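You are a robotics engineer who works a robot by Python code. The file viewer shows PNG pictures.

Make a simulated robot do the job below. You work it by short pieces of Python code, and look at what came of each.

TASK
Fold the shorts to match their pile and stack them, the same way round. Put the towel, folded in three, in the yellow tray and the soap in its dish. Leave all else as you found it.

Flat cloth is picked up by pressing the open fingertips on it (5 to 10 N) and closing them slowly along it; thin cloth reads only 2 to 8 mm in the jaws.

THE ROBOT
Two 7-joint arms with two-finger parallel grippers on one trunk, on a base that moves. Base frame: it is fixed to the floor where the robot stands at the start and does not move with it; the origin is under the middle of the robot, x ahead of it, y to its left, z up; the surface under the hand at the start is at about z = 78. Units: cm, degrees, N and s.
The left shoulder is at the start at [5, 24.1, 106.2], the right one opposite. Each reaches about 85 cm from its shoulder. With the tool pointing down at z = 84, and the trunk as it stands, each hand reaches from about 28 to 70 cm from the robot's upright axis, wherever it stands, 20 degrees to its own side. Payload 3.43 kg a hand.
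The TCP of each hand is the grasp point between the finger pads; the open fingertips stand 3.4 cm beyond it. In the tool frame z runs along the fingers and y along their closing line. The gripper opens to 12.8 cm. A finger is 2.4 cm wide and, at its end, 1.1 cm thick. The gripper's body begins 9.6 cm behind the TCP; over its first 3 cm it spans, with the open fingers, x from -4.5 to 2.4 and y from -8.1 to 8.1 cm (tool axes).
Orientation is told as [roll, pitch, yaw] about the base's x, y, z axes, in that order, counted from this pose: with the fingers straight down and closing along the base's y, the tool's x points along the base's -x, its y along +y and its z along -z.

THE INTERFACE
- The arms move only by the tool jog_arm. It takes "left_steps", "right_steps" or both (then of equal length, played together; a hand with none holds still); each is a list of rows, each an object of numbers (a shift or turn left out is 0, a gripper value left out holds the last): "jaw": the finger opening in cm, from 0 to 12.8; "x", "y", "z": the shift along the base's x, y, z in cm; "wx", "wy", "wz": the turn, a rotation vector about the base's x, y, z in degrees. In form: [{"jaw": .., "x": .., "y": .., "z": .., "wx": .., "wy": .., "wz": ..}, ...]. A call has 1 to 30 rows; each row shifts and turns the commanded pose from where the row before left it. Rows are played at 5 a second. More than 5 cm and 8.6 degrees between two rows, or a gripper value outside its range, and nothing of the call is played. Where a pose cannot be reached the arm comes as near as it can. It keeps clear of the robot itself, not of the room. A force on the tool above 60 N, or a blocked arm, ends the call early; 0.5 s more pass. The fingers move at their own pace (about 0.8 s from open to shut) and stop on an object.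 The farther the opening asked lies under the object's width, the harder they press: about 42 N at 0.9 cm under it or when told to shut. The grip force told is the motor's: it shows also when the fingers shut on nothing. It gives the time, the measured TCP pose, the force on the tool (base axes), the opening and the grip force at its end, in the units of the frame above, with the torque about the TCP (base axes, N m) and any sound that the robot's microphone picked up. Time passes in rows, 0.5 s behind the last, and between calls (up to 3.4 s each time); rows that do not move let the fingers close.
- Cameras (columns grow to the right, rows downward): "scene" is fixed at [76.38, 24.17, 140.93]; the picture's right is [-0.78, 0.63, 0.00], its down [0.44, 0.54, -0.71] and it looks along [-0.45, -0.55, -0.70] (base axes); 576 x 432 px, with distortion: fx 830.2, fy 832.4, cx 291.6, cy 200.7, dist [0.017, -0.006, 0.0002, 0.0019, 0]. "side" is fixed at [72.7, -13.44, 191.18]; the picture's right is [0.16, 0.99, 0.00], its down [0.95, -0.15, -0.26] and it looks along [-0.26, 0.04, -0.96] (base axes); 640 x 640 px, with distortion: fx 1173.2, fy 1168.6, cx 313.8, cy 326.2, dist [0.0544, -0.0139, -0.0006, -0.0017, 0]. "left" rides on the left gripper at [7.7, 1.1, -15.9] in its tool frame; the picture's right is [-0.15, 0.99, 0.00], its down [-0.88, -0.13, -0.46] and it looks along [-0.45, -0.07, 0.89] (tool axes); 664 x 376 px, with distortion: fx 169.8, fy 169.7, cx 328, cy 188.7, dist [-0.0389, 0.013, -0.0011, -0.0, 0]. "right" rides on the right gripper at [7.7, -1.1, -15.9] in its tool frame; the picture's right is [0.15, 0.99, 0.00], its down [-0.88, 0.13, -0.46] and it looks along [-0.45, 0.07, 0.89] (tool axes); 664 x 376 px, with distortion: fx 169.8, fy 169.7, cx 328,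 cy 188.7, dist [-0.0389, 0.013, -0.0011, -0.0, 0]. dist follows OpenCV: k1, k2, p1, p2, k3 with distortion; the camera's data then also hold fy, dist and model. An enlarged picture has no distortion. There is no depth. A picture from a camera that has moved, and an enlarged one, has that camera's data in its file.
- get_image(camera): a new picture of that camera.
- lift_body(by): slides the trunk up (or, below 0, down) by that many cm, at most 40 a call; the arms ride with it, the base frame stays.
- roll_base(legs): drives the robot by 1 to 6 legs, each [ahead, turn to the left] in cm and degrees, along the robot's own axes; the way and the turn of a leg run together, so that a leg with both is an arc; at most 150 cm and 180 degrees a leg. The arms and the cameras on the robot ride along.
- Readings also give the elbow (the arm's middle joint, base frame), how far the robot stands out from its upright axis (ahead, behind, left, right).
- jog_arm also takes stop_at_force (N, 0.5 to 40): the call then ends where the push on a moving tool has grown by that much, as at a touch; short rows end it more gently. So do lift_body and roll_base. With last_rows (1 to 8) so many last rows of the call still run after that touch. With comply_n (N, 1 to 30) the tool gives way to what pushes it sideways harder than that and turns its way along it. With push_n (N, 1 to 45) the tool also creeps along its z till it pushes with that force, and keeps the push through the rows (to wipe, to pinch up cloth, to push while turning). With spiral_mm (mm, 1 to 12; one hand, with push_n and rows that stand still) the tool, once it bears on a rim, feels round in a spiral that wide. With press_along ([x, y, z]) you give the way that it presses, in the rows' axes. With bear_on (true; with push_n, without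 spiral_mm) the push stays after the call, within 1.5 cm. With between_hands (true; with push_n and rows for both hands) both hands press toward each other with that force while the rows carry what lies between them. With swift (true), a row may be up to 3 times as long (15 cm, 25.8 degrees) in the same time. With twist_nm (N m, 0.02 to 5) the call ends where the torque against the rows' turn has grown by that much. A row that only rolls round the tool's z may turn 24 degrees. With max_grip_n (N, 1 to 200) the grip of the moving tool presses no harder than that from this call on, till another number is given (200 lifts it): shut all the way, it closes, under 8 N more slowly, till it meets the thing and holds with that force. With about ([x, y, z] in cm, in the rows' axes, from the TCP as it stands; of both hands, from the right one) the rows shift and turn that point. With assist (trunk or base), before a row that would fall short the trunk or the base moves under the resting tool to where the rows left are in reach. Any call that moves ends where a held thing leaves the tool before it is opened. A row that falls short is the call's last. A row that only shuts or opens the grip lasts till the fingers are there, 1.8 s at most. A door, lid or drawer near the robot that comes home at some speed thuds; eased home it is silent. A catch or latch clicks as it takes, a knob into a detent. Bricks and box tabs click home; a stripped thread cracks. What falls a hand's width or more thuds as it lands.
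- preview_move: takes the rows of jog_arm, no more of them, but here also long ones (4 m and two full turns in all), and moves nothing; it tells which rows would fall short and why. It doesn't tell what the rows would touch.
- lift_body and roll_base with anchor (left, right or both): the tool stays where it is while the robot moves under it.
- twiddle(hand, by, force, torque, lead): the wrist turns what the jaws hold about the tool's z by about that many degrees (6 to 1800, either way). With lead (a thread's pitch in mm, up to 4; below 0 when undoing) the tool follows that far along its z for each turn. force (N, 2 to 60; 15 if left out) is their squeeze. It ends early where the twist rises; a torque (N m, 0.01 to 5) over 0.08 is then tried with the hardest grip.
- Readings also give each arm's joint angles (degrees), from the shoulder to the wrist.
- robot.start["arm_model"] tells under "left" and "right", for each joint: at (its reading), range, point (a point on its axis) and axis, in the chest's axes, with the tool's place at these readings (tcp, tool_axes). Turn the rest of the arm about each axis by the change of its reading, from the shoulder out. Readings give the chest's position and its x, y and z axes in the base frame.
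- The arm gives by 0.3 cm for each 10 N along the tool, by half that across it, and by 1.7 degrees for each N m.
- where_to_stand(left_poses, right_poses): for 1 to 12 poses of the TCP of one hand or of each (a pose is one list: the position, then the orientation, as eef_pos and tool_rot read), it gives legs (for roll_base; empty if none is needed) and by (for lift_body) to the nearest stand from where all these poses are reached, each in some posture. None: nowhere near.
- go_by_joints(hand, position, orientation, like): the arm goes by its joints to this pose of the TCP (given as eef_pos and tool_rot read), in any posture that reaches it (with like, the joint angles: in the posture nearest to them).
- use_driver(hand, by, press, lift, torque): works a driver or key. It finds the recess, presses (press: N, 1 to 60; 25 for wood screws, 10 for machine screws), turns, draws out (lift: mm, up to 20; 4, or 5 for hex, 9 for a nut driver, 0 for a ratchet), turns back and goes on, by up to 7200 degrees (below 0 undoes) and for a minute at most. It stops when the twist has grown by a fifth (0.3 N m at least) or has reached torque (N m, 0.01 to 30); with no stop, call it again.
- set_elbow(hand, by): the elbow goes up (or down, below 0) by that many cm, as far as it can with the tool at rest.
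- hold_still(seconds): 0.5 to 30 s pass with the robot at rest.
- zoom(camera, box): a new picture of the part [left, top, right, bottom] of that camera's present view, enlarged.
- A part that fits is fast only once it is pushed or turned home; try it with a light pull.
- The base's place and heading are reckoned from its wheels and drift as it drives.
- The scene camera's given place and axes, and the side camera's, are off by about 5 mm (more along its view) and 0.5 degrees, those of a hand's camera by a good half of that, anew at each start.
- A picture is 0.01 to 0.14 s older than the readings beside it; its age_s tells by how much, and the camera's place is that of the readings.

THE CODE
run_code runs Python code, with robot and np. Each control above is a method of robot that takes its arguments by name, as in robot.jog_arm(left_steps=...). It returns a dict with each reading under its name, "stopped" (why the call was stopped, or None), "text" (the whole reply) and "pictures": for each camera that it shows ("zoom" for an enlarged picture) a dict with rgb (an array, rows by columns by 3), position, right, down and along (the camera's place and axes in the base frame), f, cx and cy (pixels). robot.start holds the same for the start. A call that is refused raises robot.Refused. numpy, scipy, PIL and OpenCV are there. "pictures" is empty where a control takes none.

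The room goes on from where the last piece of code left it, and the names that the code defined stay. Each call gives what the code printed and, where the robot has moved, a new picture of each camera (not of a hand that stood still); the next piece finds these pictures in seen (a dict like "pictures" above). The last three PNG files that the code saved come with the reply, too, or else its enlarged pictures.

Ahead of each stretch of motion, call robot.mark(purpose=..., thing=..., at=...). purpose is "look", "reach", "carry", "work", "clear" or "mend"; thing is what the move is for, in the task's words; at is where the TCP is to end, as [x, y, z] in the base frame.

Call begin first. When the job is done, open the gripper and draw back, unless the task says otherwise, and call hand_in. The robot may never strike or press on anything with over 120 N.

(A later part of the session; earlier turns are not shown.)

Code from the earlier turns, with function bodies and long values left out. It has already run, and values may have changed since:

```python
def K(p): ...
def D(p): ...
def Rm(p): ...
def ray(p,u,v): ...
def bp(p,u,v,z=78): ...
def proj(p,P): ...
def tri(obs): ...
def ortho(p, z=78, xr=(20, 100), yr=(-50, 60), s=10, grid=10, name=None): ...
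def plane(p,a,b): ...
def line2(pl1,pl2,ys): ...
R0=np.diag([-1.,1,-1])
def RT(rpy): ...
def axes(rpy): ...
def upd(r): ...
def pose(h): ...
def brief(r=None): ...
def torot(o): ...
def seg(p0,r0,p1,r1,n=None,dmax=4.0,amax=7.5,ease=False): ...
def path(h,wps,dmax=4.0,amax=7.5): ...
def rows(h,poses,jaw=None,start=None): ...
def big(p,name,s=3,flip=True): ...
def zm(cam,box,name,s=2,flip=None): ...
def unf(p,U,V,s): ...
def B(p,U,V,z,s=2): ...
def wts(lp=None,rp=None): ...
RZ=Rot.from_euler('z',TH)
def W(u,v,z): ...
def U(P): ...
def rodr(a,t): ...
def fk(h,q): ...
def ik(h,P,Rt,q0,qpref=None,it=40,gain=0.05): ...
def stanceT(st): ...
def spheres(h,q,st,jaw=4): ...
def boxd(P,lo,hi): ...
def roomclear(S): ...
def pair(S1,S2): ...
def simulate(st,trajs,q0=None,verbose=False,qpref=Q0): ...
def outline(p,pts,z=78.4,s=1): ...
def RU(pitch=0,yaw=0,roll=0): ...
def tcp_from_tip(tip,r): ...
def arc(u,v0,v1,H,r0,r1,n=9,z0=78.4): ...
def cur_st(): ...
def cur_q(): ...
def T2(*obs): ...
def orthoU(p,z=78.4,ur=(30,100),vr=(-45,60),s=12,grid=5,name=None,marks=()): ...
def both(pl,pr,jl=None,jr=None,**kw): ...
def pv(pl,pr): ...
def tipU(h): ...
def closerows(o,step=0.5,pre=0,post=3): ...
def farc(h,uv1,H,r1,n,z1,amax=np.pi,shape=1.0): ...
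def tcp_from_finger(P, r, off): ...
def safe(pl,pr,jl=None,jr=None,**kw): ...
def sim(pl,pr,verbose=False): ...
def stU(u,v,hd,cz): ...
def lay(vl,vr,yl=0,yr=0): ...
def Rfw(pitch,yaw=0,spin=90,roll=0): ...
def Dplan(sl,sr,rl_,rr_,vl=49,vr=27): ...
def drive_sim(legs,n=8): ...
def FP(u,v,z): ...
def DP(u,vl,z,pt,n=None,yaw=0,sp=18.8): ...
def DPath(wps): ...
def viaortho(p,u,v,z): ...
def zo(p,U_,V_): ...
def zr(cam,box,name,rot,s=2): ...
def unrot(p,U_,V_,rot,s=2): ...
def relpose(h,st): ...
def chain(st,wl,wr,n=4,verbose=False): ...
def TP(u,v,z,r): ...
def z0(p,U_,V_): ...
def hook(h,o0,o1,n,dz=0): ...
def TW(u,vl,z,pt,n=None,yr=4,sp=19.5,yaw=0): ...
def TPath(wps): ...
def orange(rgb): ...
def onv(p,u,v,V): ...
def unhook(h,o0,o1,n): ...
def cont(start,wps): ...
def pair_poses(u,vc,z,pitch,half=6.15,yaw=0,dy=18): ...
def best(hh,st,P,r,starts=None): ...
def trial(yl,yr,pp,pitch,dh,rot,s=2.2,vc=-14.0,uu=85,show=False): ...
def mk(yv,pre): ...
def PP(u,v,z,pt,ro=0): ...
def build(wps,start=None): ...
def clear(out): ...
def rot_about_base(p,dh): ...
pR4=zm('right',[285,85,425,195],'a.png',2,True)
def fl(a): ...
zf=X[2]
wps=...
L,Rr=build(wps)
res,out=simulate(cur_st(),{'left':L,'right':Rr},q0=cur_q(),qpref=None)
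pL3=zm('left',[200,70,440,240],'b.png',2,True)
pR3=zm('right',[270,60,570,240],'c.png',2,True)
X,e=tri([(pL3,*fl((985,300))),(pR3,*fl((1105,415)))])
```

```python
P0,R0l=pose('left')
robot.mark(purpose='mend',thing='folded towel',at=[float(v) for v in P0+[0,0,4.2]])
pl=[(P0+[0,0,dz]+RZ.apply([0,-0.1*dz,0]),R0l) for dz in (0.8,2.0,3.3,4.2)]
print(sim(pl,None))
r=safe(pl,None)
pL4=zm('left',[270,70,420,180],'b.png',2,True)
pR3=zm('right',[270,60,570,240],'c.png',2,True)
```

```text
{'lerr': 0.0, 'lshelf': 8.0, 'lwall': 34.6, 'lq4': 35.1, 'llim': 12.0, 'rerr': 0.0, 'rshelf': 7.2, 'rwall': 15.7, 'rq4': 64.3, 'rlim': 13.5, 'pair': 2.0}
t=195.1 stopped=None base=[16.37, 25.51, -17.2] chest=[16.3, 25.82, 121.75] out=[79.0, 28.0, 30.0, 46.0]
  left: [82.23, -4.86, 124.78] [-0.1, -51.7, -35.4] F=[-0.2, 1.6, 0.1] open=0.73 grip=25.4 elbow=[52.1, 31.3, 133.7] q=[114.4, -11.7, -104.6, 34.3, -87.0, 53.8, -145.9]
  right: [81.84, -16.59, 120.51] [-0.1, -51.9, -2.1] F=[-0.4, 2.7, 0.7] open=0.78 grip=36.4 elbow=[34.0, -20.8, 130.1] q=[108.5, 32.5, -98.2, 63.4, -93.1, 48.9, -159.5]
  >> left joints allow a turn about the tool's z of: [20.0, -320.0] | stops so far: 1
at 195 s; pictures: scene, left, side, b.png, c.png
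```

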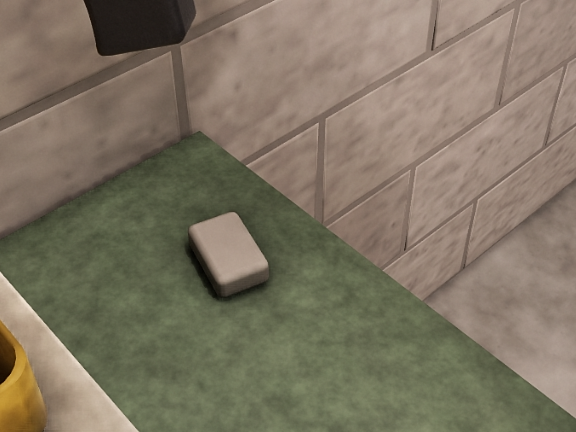

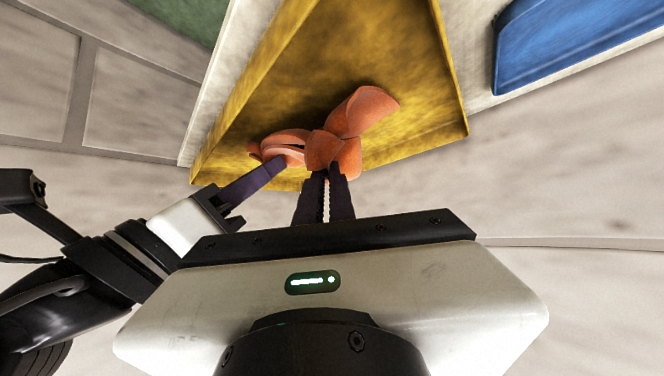

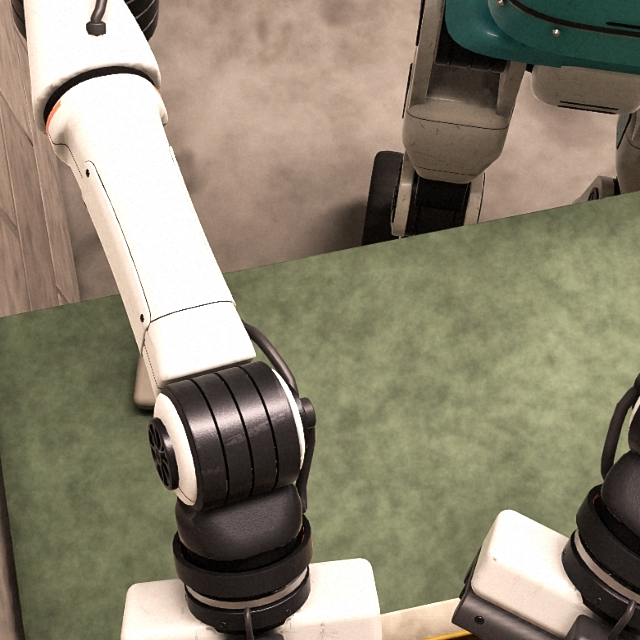

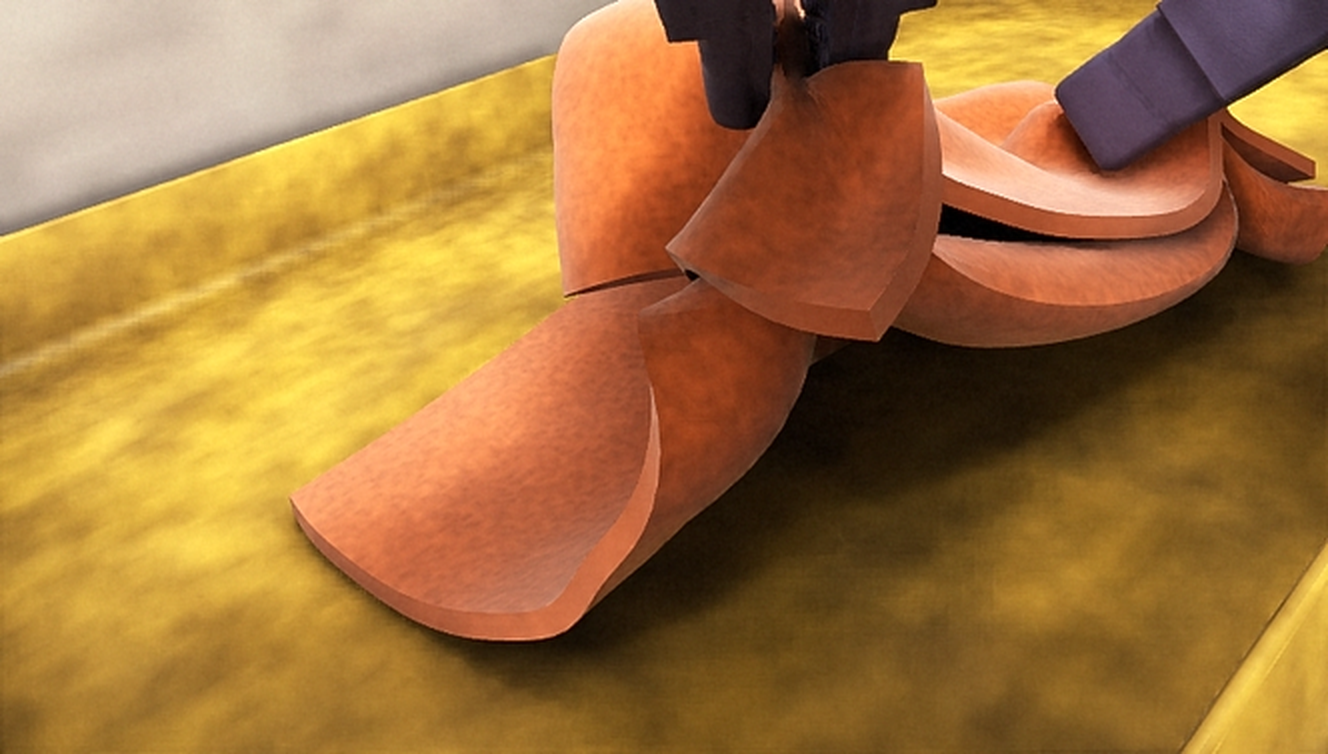

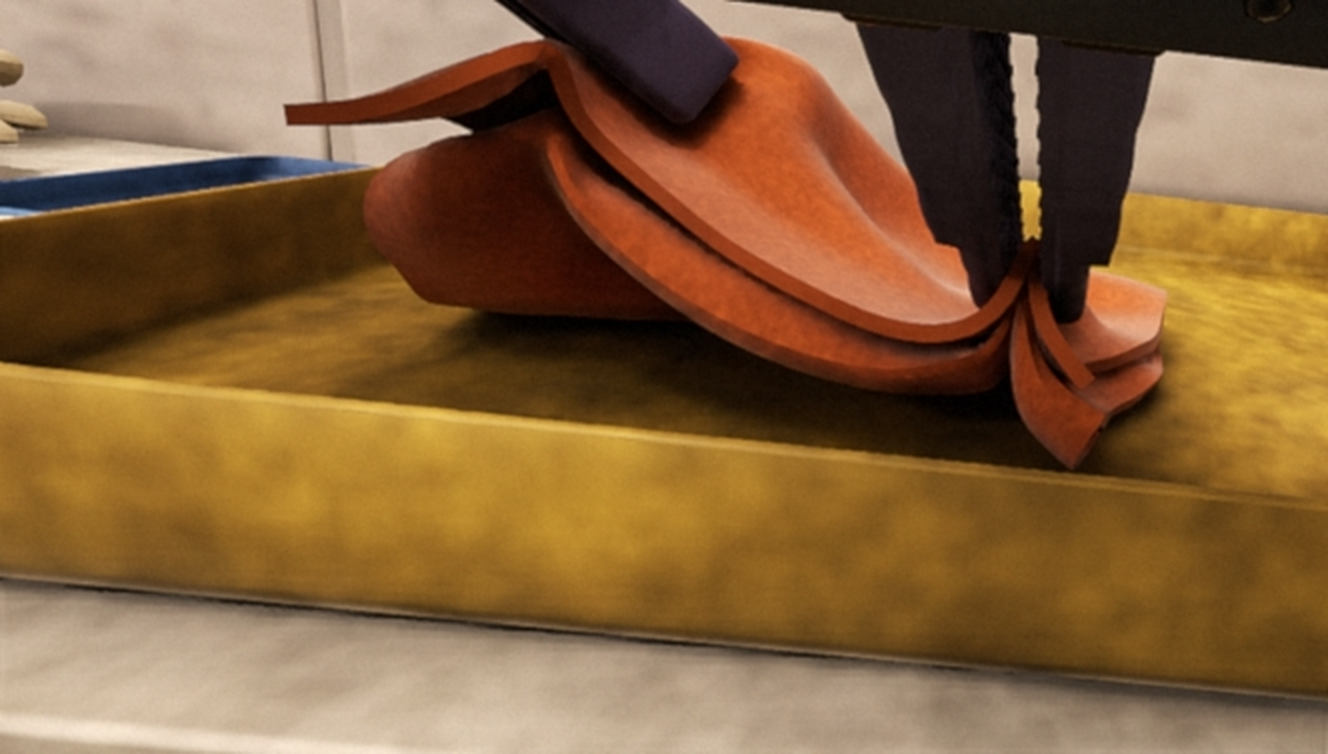

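```python
robot.mark(purpose='carry',thing='folded towel',at=[float(v) for v in PP(83.6,-15.5,116,-49,-3)[0][0]])
a=PP(83.6,-15.5,117.0,-49,-3)
L=cont(pose('left'),[(a[0][0],a[0][1],8)]); Rr=[pose('right')]*5+cont(pose('right'),[(a[1][0],a[1][1],3)])
res,out=simulate(cur_st(),{'left':L,'right':Rr},q0=cur_q(),qpref=None); print(res,clear(out))
r=safe(L,Rr)
print(tipU('left'),tipU('right'))
pL4=zm('left',[270,90,420,200],'b.png',2,True)
pR3=zm('right',[270,60,570,240],'c.png',2,True)
```

```text
{'lerr': 0.0, 'lshelf': 6.0, 'lwall': 34.6, 'lq4': 36.4, 'llim': 12.5, 'rerr': 0.0, 'rshelf': 6.0, 'rwall': 15.7, 'rq4': 62.4, 'rlim': 11.5, 'pair': 1.8} {'lrim': 3.0, 'llrim': 5.8, 'lpile': 13.9, 'ldish': 12.7, 'rrim': 2.2, 'rlrim': 15.6, 'rpile': 32.9, 'rdish': 25.2}
t=197.3 stopped=None base=[16.37, 25.51, -17.2] chest=[16.27, 25.83, 121.76] out=[78.0, 28.0, 30.0, 45.0]
  left: [82.23, -4.54, 119.43] [0.2, -49.3, -35.3] F=[0.9, 0.3, 5.9] open=0.73 grip=25.9 elbow=[53.3, 32.0, 132.1] q=[111.1, -9.7, -107.2, 39.9, -89.5, 51.7, -141.2]
  right: [81.61, -16.64, 119.3] [-0.3, -49.0, -1.9] F=[0.2, 3.2, 0.6] open=0.76 grip=36.7 elbow=[34.5, -20.4, 129.9] q=[107.9, 31.5, -98.1, 61.5, -91.4, 51.2, -161.5]
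  >> left joints allow a turn about the tool's z of: [30.0, -310.0] | right joints allow a turn about the tool's z of: [330.0, -10.0] | stops so far: 1
[ 83.95 -10.13 117.21] [ 83.26 -20.83 117.07]
at 197 s; pictures: scene, right, left, side, b.png, c.png
```

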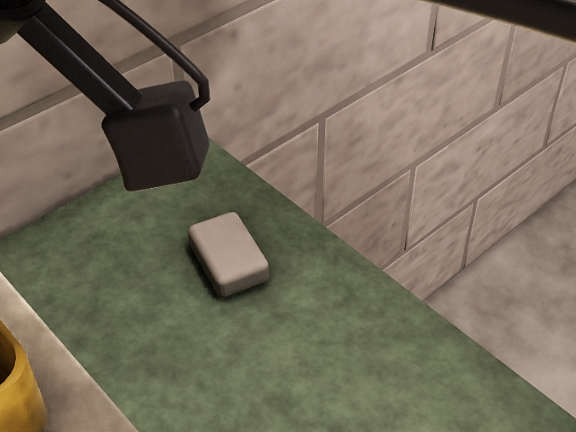

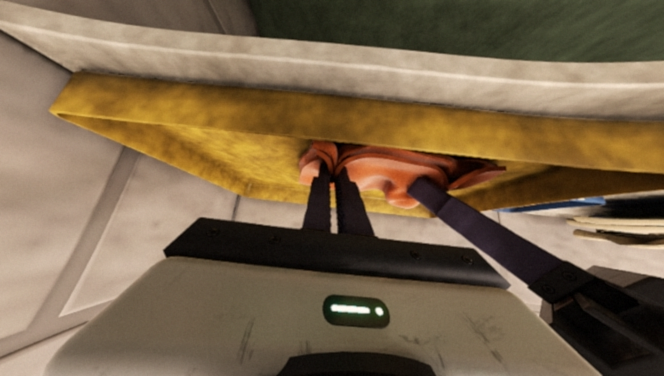

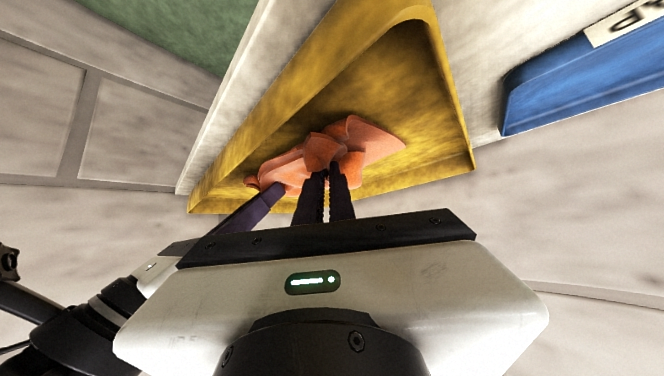

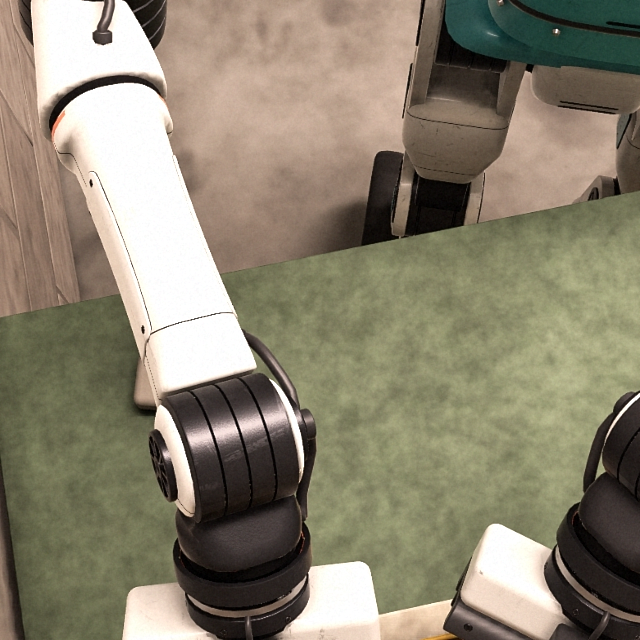

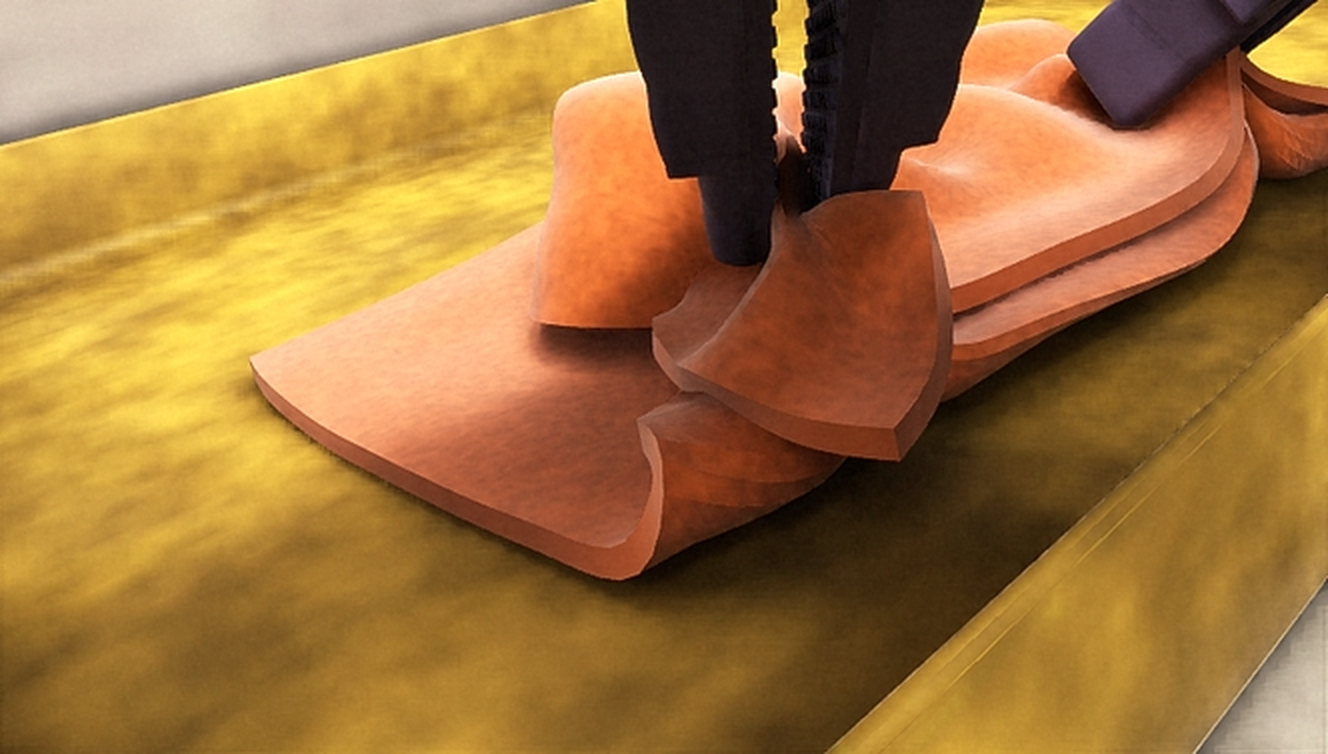

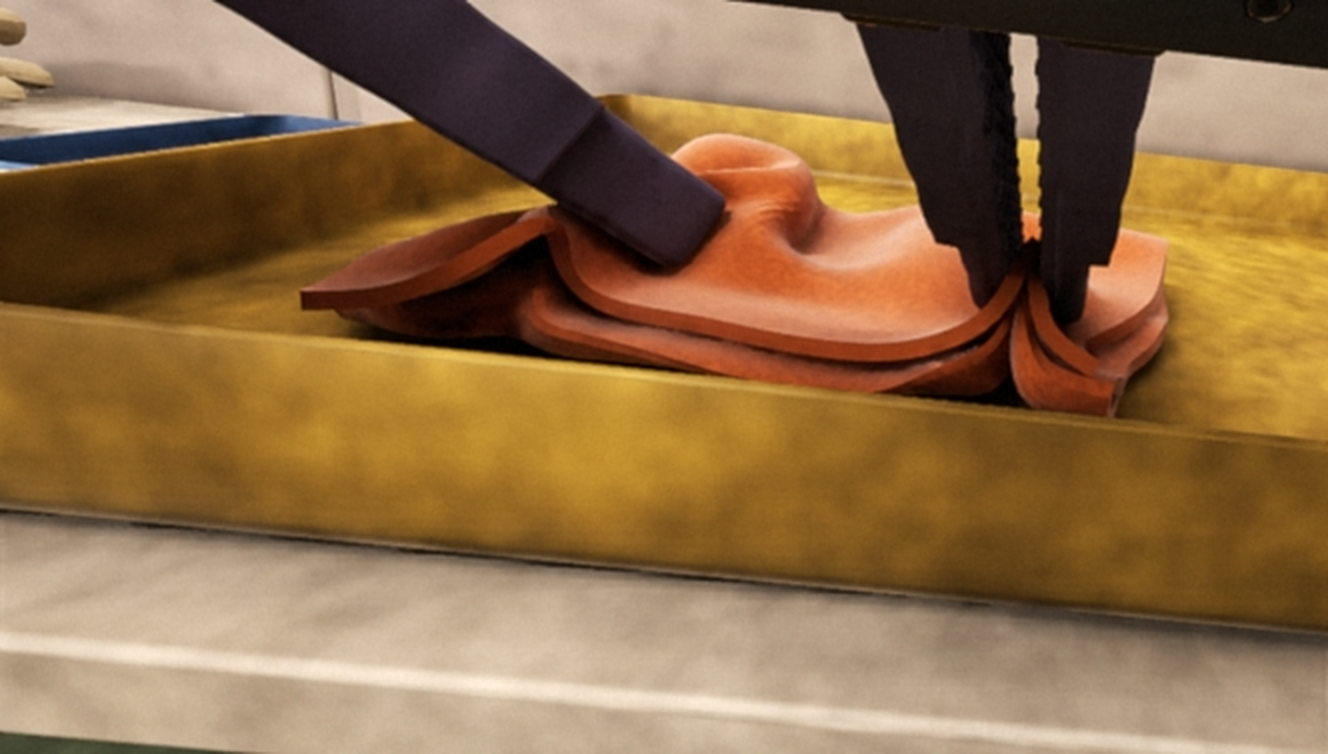

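```python
yL=(pose('left')[1].as_matrix()@R0)[:,1]; yR=(pose('right')[1].as_matrix()@R0)[:,1]; yL[2]=0; yR[2]=0
robot.mark(purpose='clear',thing='folded towel',at=[float(v) for v in pose('left')[0]+yL*2.6])
jL=[None]*5+[1.5,2.2,2.9,3.6,4.3,5.0,5.7,6.4,6.4,6.4]
sL=[0]*5+[0.15,0.35,0.35,0.35,0.35,0.35,0.35,0.3,0.15,0]
jR=[None]*5+[1.5,2.1,2.7,3.3,3.9,4.5,5.1,5.7,5.7,5.7]
sR=[0]*5+[0.15,0.3,0.3,0.3,0.3,0.3,0.3,0.25,0.1,0]
def mk(yv,js,sh):
    out=[]
    for j,s in zip(js,sh):
        row=dict(x=float(yv[0]*s),y=float(yv[1]*s))
        if j is not None: row['jaw']=float(j)
        out.append(row)
    return out
Ls=mk(yL,jL,sL); Rs=mk(-yR,jR,sR)
t=robot.preview_move(left_steps=Ls,right_steps=Rs)['text']; print(t[:200]); assert 'every row' in t
r=robot.jog_arm(left_steps=Ls,right_steps=Rs,push_n=6,press_along=[0,0,-1]); brief(r)
print(tipU('left'),tipU('right'))
pL4=zm('left',[220,90,440,230],'b.png',2,True)
pR3=zm('right',[260,80,560,240],'c.png',2,True)
```

```text
every row is in reach
t=201.6 stopped=None base=[16.37, 25.51, -17.2] chest=[16.24, 25.87, 121.76] out=[80.0, 28.0, 30.0, 46.0]
  left: [83.69, -2.26, 118.55] [-0.4, -49.3, -34.8] F=[0.2, 3.1, 3.4] open=6.45 grip=0.1 elbow=[54.5, 34.2, 132.0] q=[110.7, -5.0, -107.8, 44.5, -90.3, 49.9, -140.7]
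  right: [81.55, -18.86, 118.61] [0.3, -49.5, -2.4] F=[-0.6, 4.2, 4.4] open=5.73 grip=0.0 elbow=[34.1, -21.0, 129.1] q=[106.3, 33.0, -97.2, 59.6, -90.1, 50.1, -165.3]
  >> left joints allow a turn about the tool's z of: [30.0, -310.0] | right joints allow a turn about the tool's z of: [340.0, 0.0] | stops so far: 1
[ 85.51  -7.94 116.33] [ 83.11 -23.04 116.4 ]
at 202 s; pictures: scene, right, left, side, b.png, c.png
```

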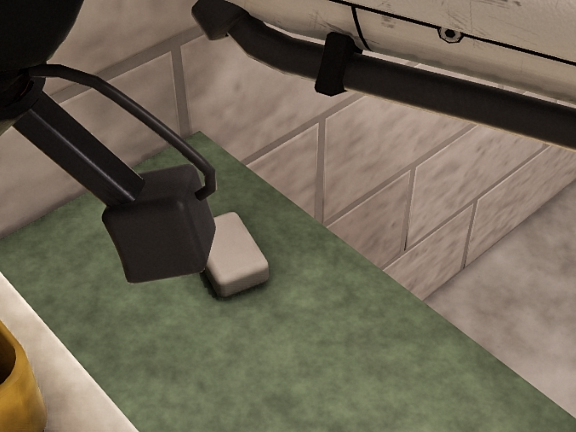

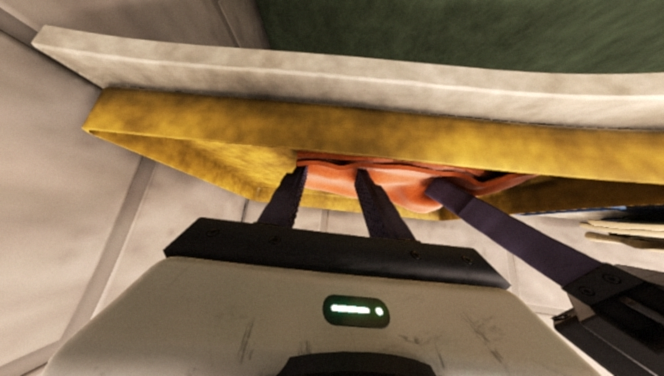

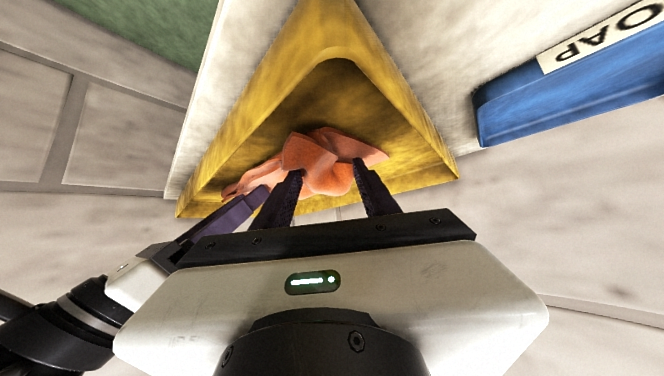

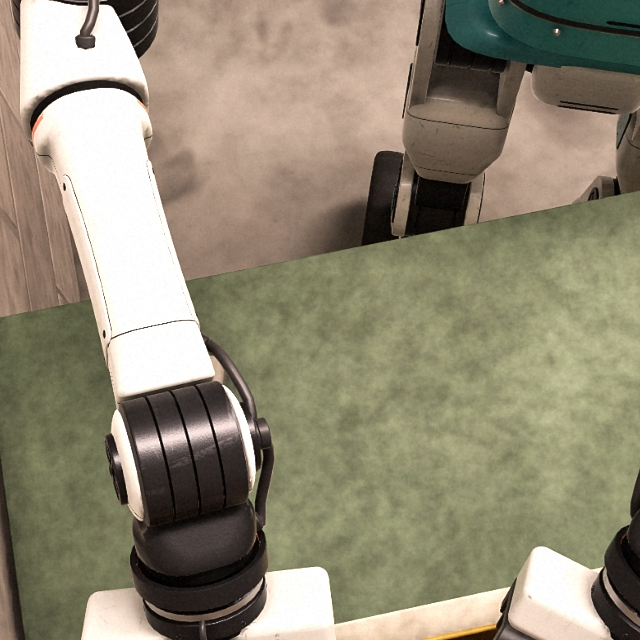

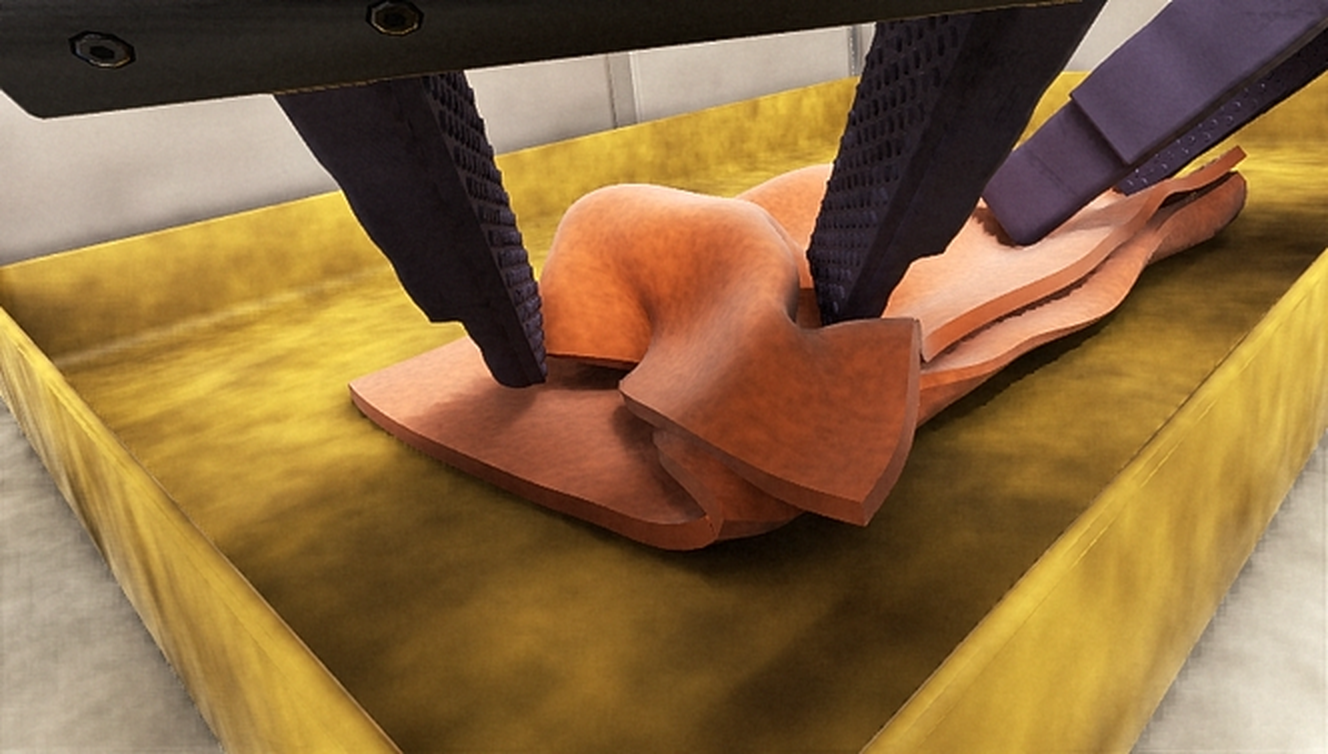

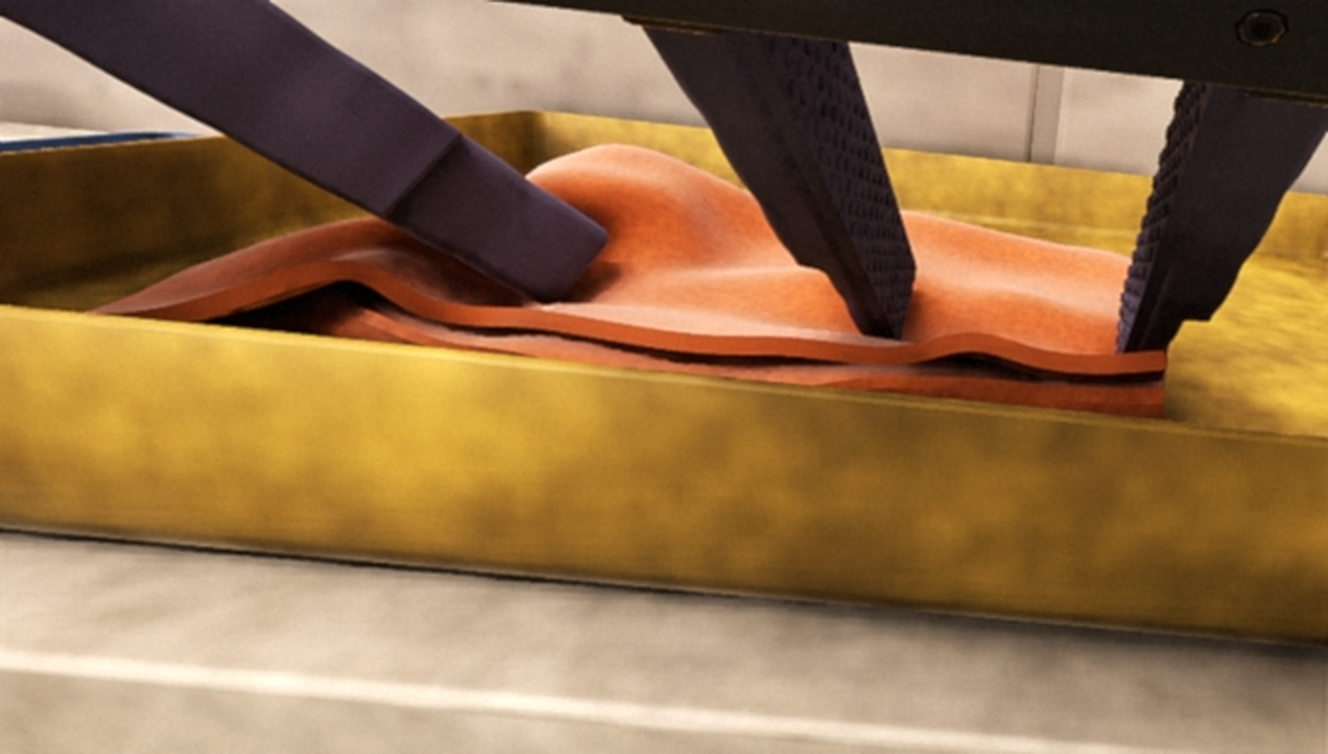

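```python
pL5=zm('left',[275,118,385,200],'b.png',2,True)
pR5=zm('right',[395,150,545,225],'c.png',2,True)
ZF=114.7
for nm,a in [('corner',(350,400)),('fold foot',(700,548)),('loop foot l',(545,360)),('loop foot r',(640,365)),('outer finger',(520,386))]:
    print(nm,np.round(U(bp(pL4,*fl(a),ZF+(0 if nm in('corner','fold foot') else 0.4))),1))
X,e=tri([(pL4,*fl((620,190))),(pR3,*fl((610,146)))]); print('hump',np.round(U(X),1),e)
print(U(pL4['position']),U(pR3['position']))
```

```text
corner [ 91.2  -2.2 114.7]
fold foot [ 80.2  -3.2 114.7]
loop foot l [ 88.1  -5.9 115.1]
loop foot r [ 85.9  -7.  115.1]
outer finger [ 87.4  -4.6 115.1]
hump [ 87.9  -8.6 119. ] [0.24, 0.24]
[ 70.76358178   5.09930319 123.12      ] [ 63.39784832 -22.47380093 123.1       ]
at 202 s; pictures: b.png, c.png
```

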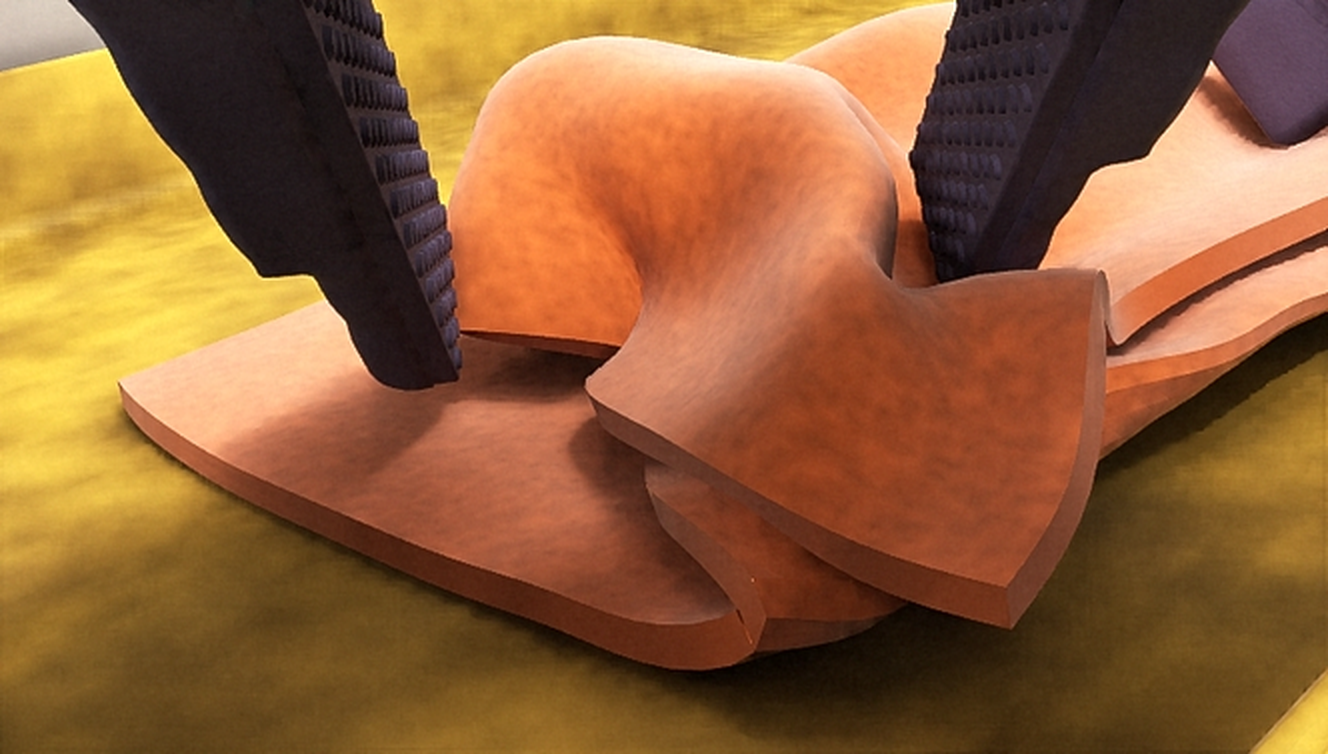

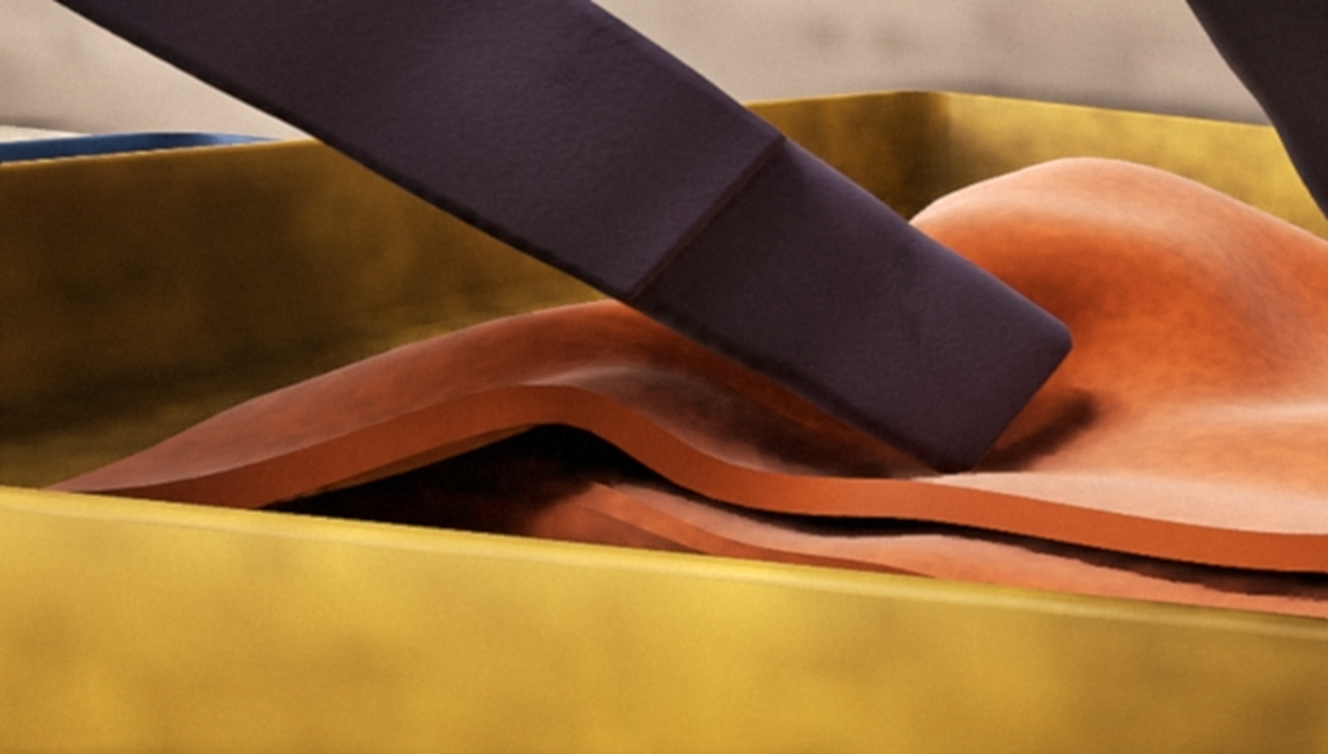

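```python
rL=Rfw(-49,-38,0)
robot.mark(purpose='mend',thing='folded towel',at=[float(v) for v in TP(87.5,-6.4,116.8,rL)[0]])
pl=[TP(85.3,-7.8,117.6,rL),TP(85.0,-7.2,119.6,rL),TP(85.2,-6.0,120.8,rL),TP(85.6,-5.2,120.8,rL)]
print(sim(pl,None))
r=safe(pl,None,[6.4,6.4,5.2,4.0],None)
print(tipU('left'))
pL6=zm('left',[275,85,405,185],'b.png',2,True)
pR6=zm('right',[360,140,540,230],'c.png',2,True)
```

```text
{'lerr': 0.0, 'lshelf': 6.6, 'lwall': 36.9, 'lq4': 44.9, 'llim': 18.6, 'rerr': 0.0, 'rshelf': 5.4, 'rwall': 14.4, 'rq4': 61.1, 'rlim': 7.9, 'pair': 6.5}
t=203.6 stopped=None base=[16.37, 25.51, -17.2] chest=[16.26, 25.86, 121.76] out=[80.0, 28.0, 30.0, 46.0]
  left: [83.76, 0.42, 122.92] [0.4, -48.9, -35.4] F=[-0.8, 1.5, 1.1] open=4.04 grip=0.1 elbow=[54.6, 36.5, 134.3] q=[114.9, -1.0, -105.3, 47.3, -88.1, 54.1, -143.8]
  right: [81.56, -18.9, 118.6] [0.3, -49.4, -2.4] F=[-1.2, 3.5, 5.0] open=5.73 grip=0.0 elbow=[34.1, -21.0, 129.1] q=[106.3, 33.0, -97.2, 59.6, -90.1, 50.1, -165.3]
  >> left joints allow a turn about the tool's z of: [20.0, -320.0] | stops so far: 1
[ 85.71  -5.24 120.68]
at 204 s; pictures: scene, left, side, b.png, c.png
```

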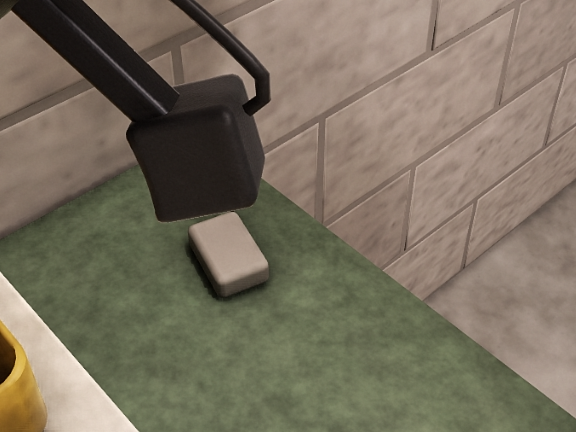

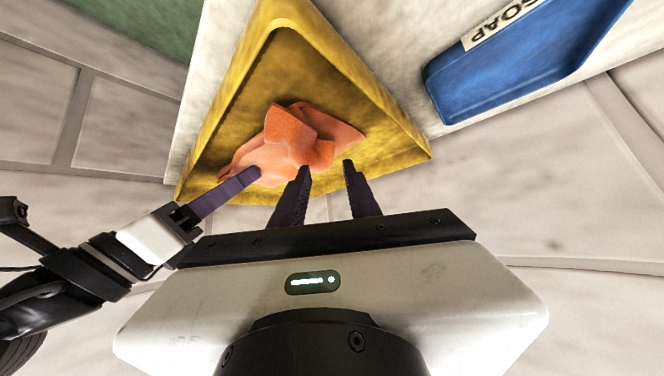

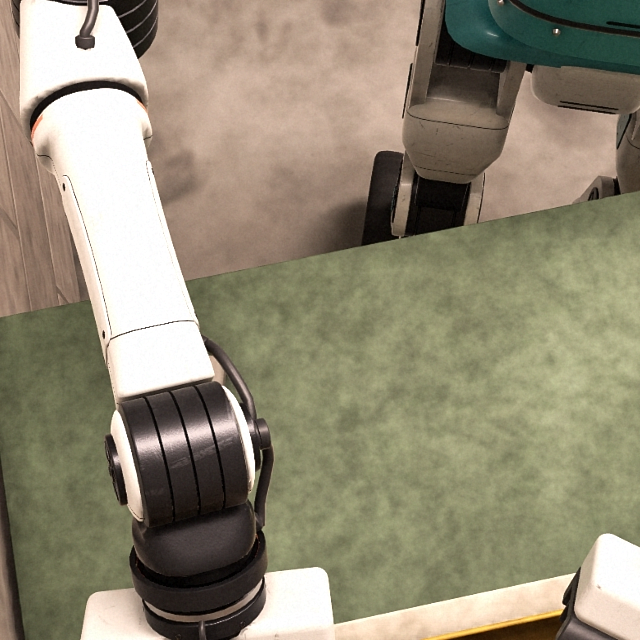

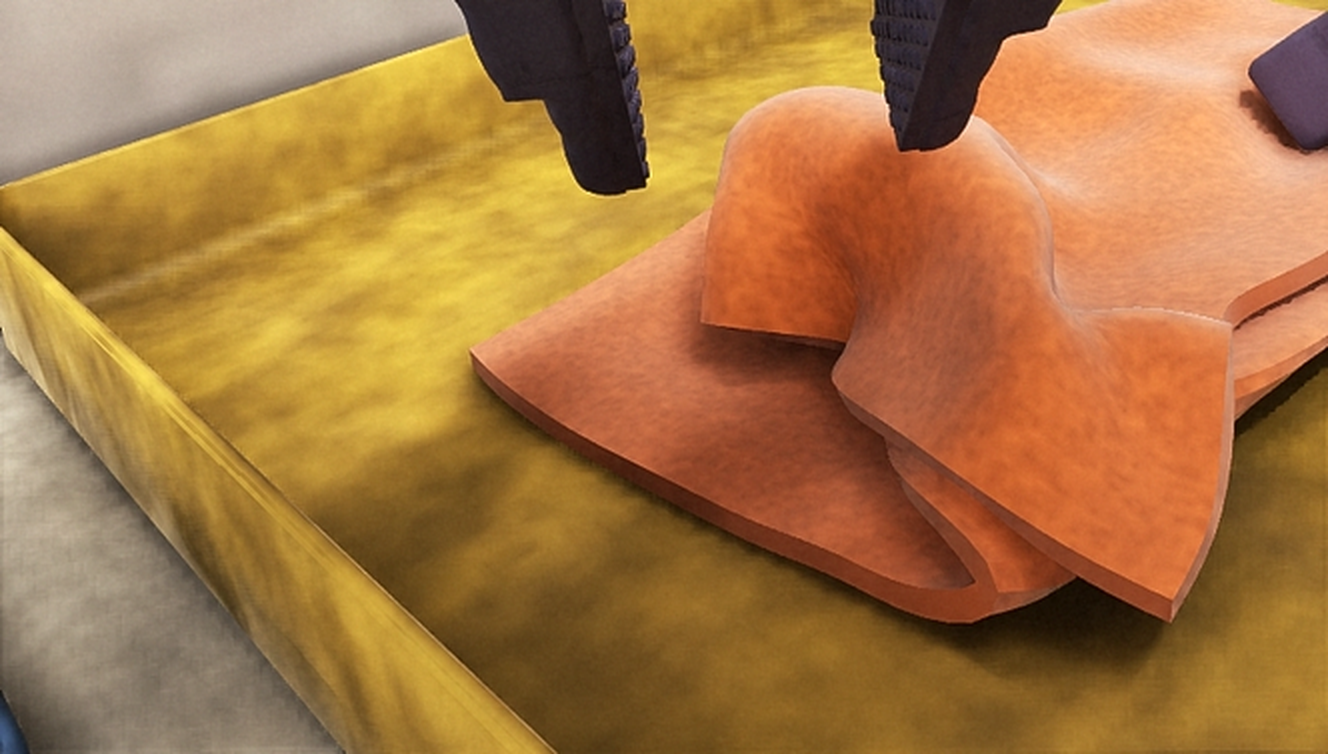

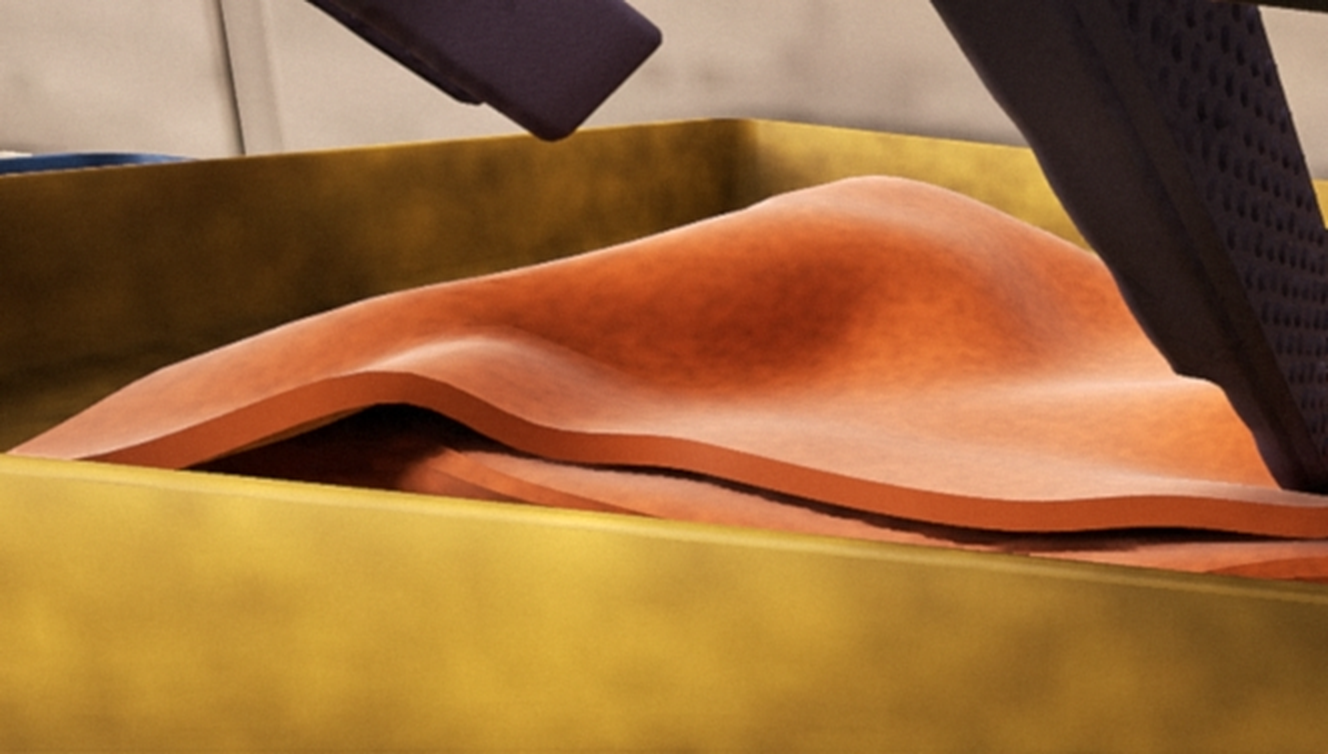

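```python
for nm,a,b in [('bottom corner',(120,383),(471,351)),('hood corner',(458,331),(701,321)),('hood right',(615,345),(843,343)),('side edge pt',(586,382),(832,372)),('top front corner',(1007,588),(1171,600)),('fold foot',(700,668),(955,622)),('hump top',(600,38),(820,87)),('front ridge',(1100,272),(1230,323)),('crook',(640,285),(860,295))]:
    X,e=tri([(pL5,*fl(a)),(pL6,*fl(b))]); print(nm,np.round(U(X),1),e)
```

```text
bottom corner [ 92.8  -2.9 114.4] [0.02, 0.02]
hood corner [ 89.7  -6.7 114.5] [0.2, 0.2]
hood right [ 85.7  -6.7 115.3] [0.06, 0.06]
side edge pt [ 85.4  -5.9 115.2] [0.0, 0.0]
top front corner [ 77.7  -3.9 116. ] [0.1, 0.1]
fold foot [ 80.6  -3.2 114.5] [0.01, 0.01]
hump top [ 89.   -9.9 118.5] [0.06, 0.06]
front ridge [ 79.1  -8.  117.2] [0.09, 0.09]
crook [ 85.9  -7.4 115.9] [0.03, 0.03]
at 204 s; pictures: none, as the robot has not moved
```

```python
pl=[TP(85.9,-8.2,121.0,rL),TP(86.0,-9.8,120.0,rL),TP(86.15,-10.15,118.9,rL),TP(86.3,-10.6,118.0,rL),TP(86.45,-11.0,117.25,rL),TP(86.58,-11.4,116.6,rL)]
print(sim(pl,None))
robot.mark(purpose='mend',thing='folded towel',at=[float(v) for v in pl[-1][0]])
r=safe(pl,None,5.5,None)
print(tipU('left'))
pL7=zm('left',[275,105,405,205],'b.png',2,True)
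pR7=zm('right',[360,140,540,230],'c.png',2,True)
```

```text
{'lerr': 1.6, 'lshelf': 5.7, 'lwall': 33.7, 'lq4': 11.1, 'llim': 2.0, 'rerr': 0.0, 'rshelf': 5.4, 'rwall': 14.4, 'rq4': 60.8, 'rlim': 7.7, 'pair': 3.6}
Traceback (most recent call last):
  File "code106", line 4, in <module>
    r=safe(pl,None,5.5,None)
  File "code31", line 6, in safe
    if 'every row is in reach' not in t: raise RuntimeError(t)
                                         ^^^^^^^^^^^^^^^^^^^^^
RuntimeError: left hand would fall short: row 4, 5, 6 (row 4: the arm would meet the robot's body; short by 0.8 cm and 0.0 degrees; no clear posture reaches the last pose from here; it does with the base 10.0 cm ahead and 0.0 to the left; it does with the tool turned by [-17.0, -24.0, 0.0] degrees about the base axes; with assist the robot looks for a place from which the rows are in reach)
at 204 s; pictures: scene, side
```

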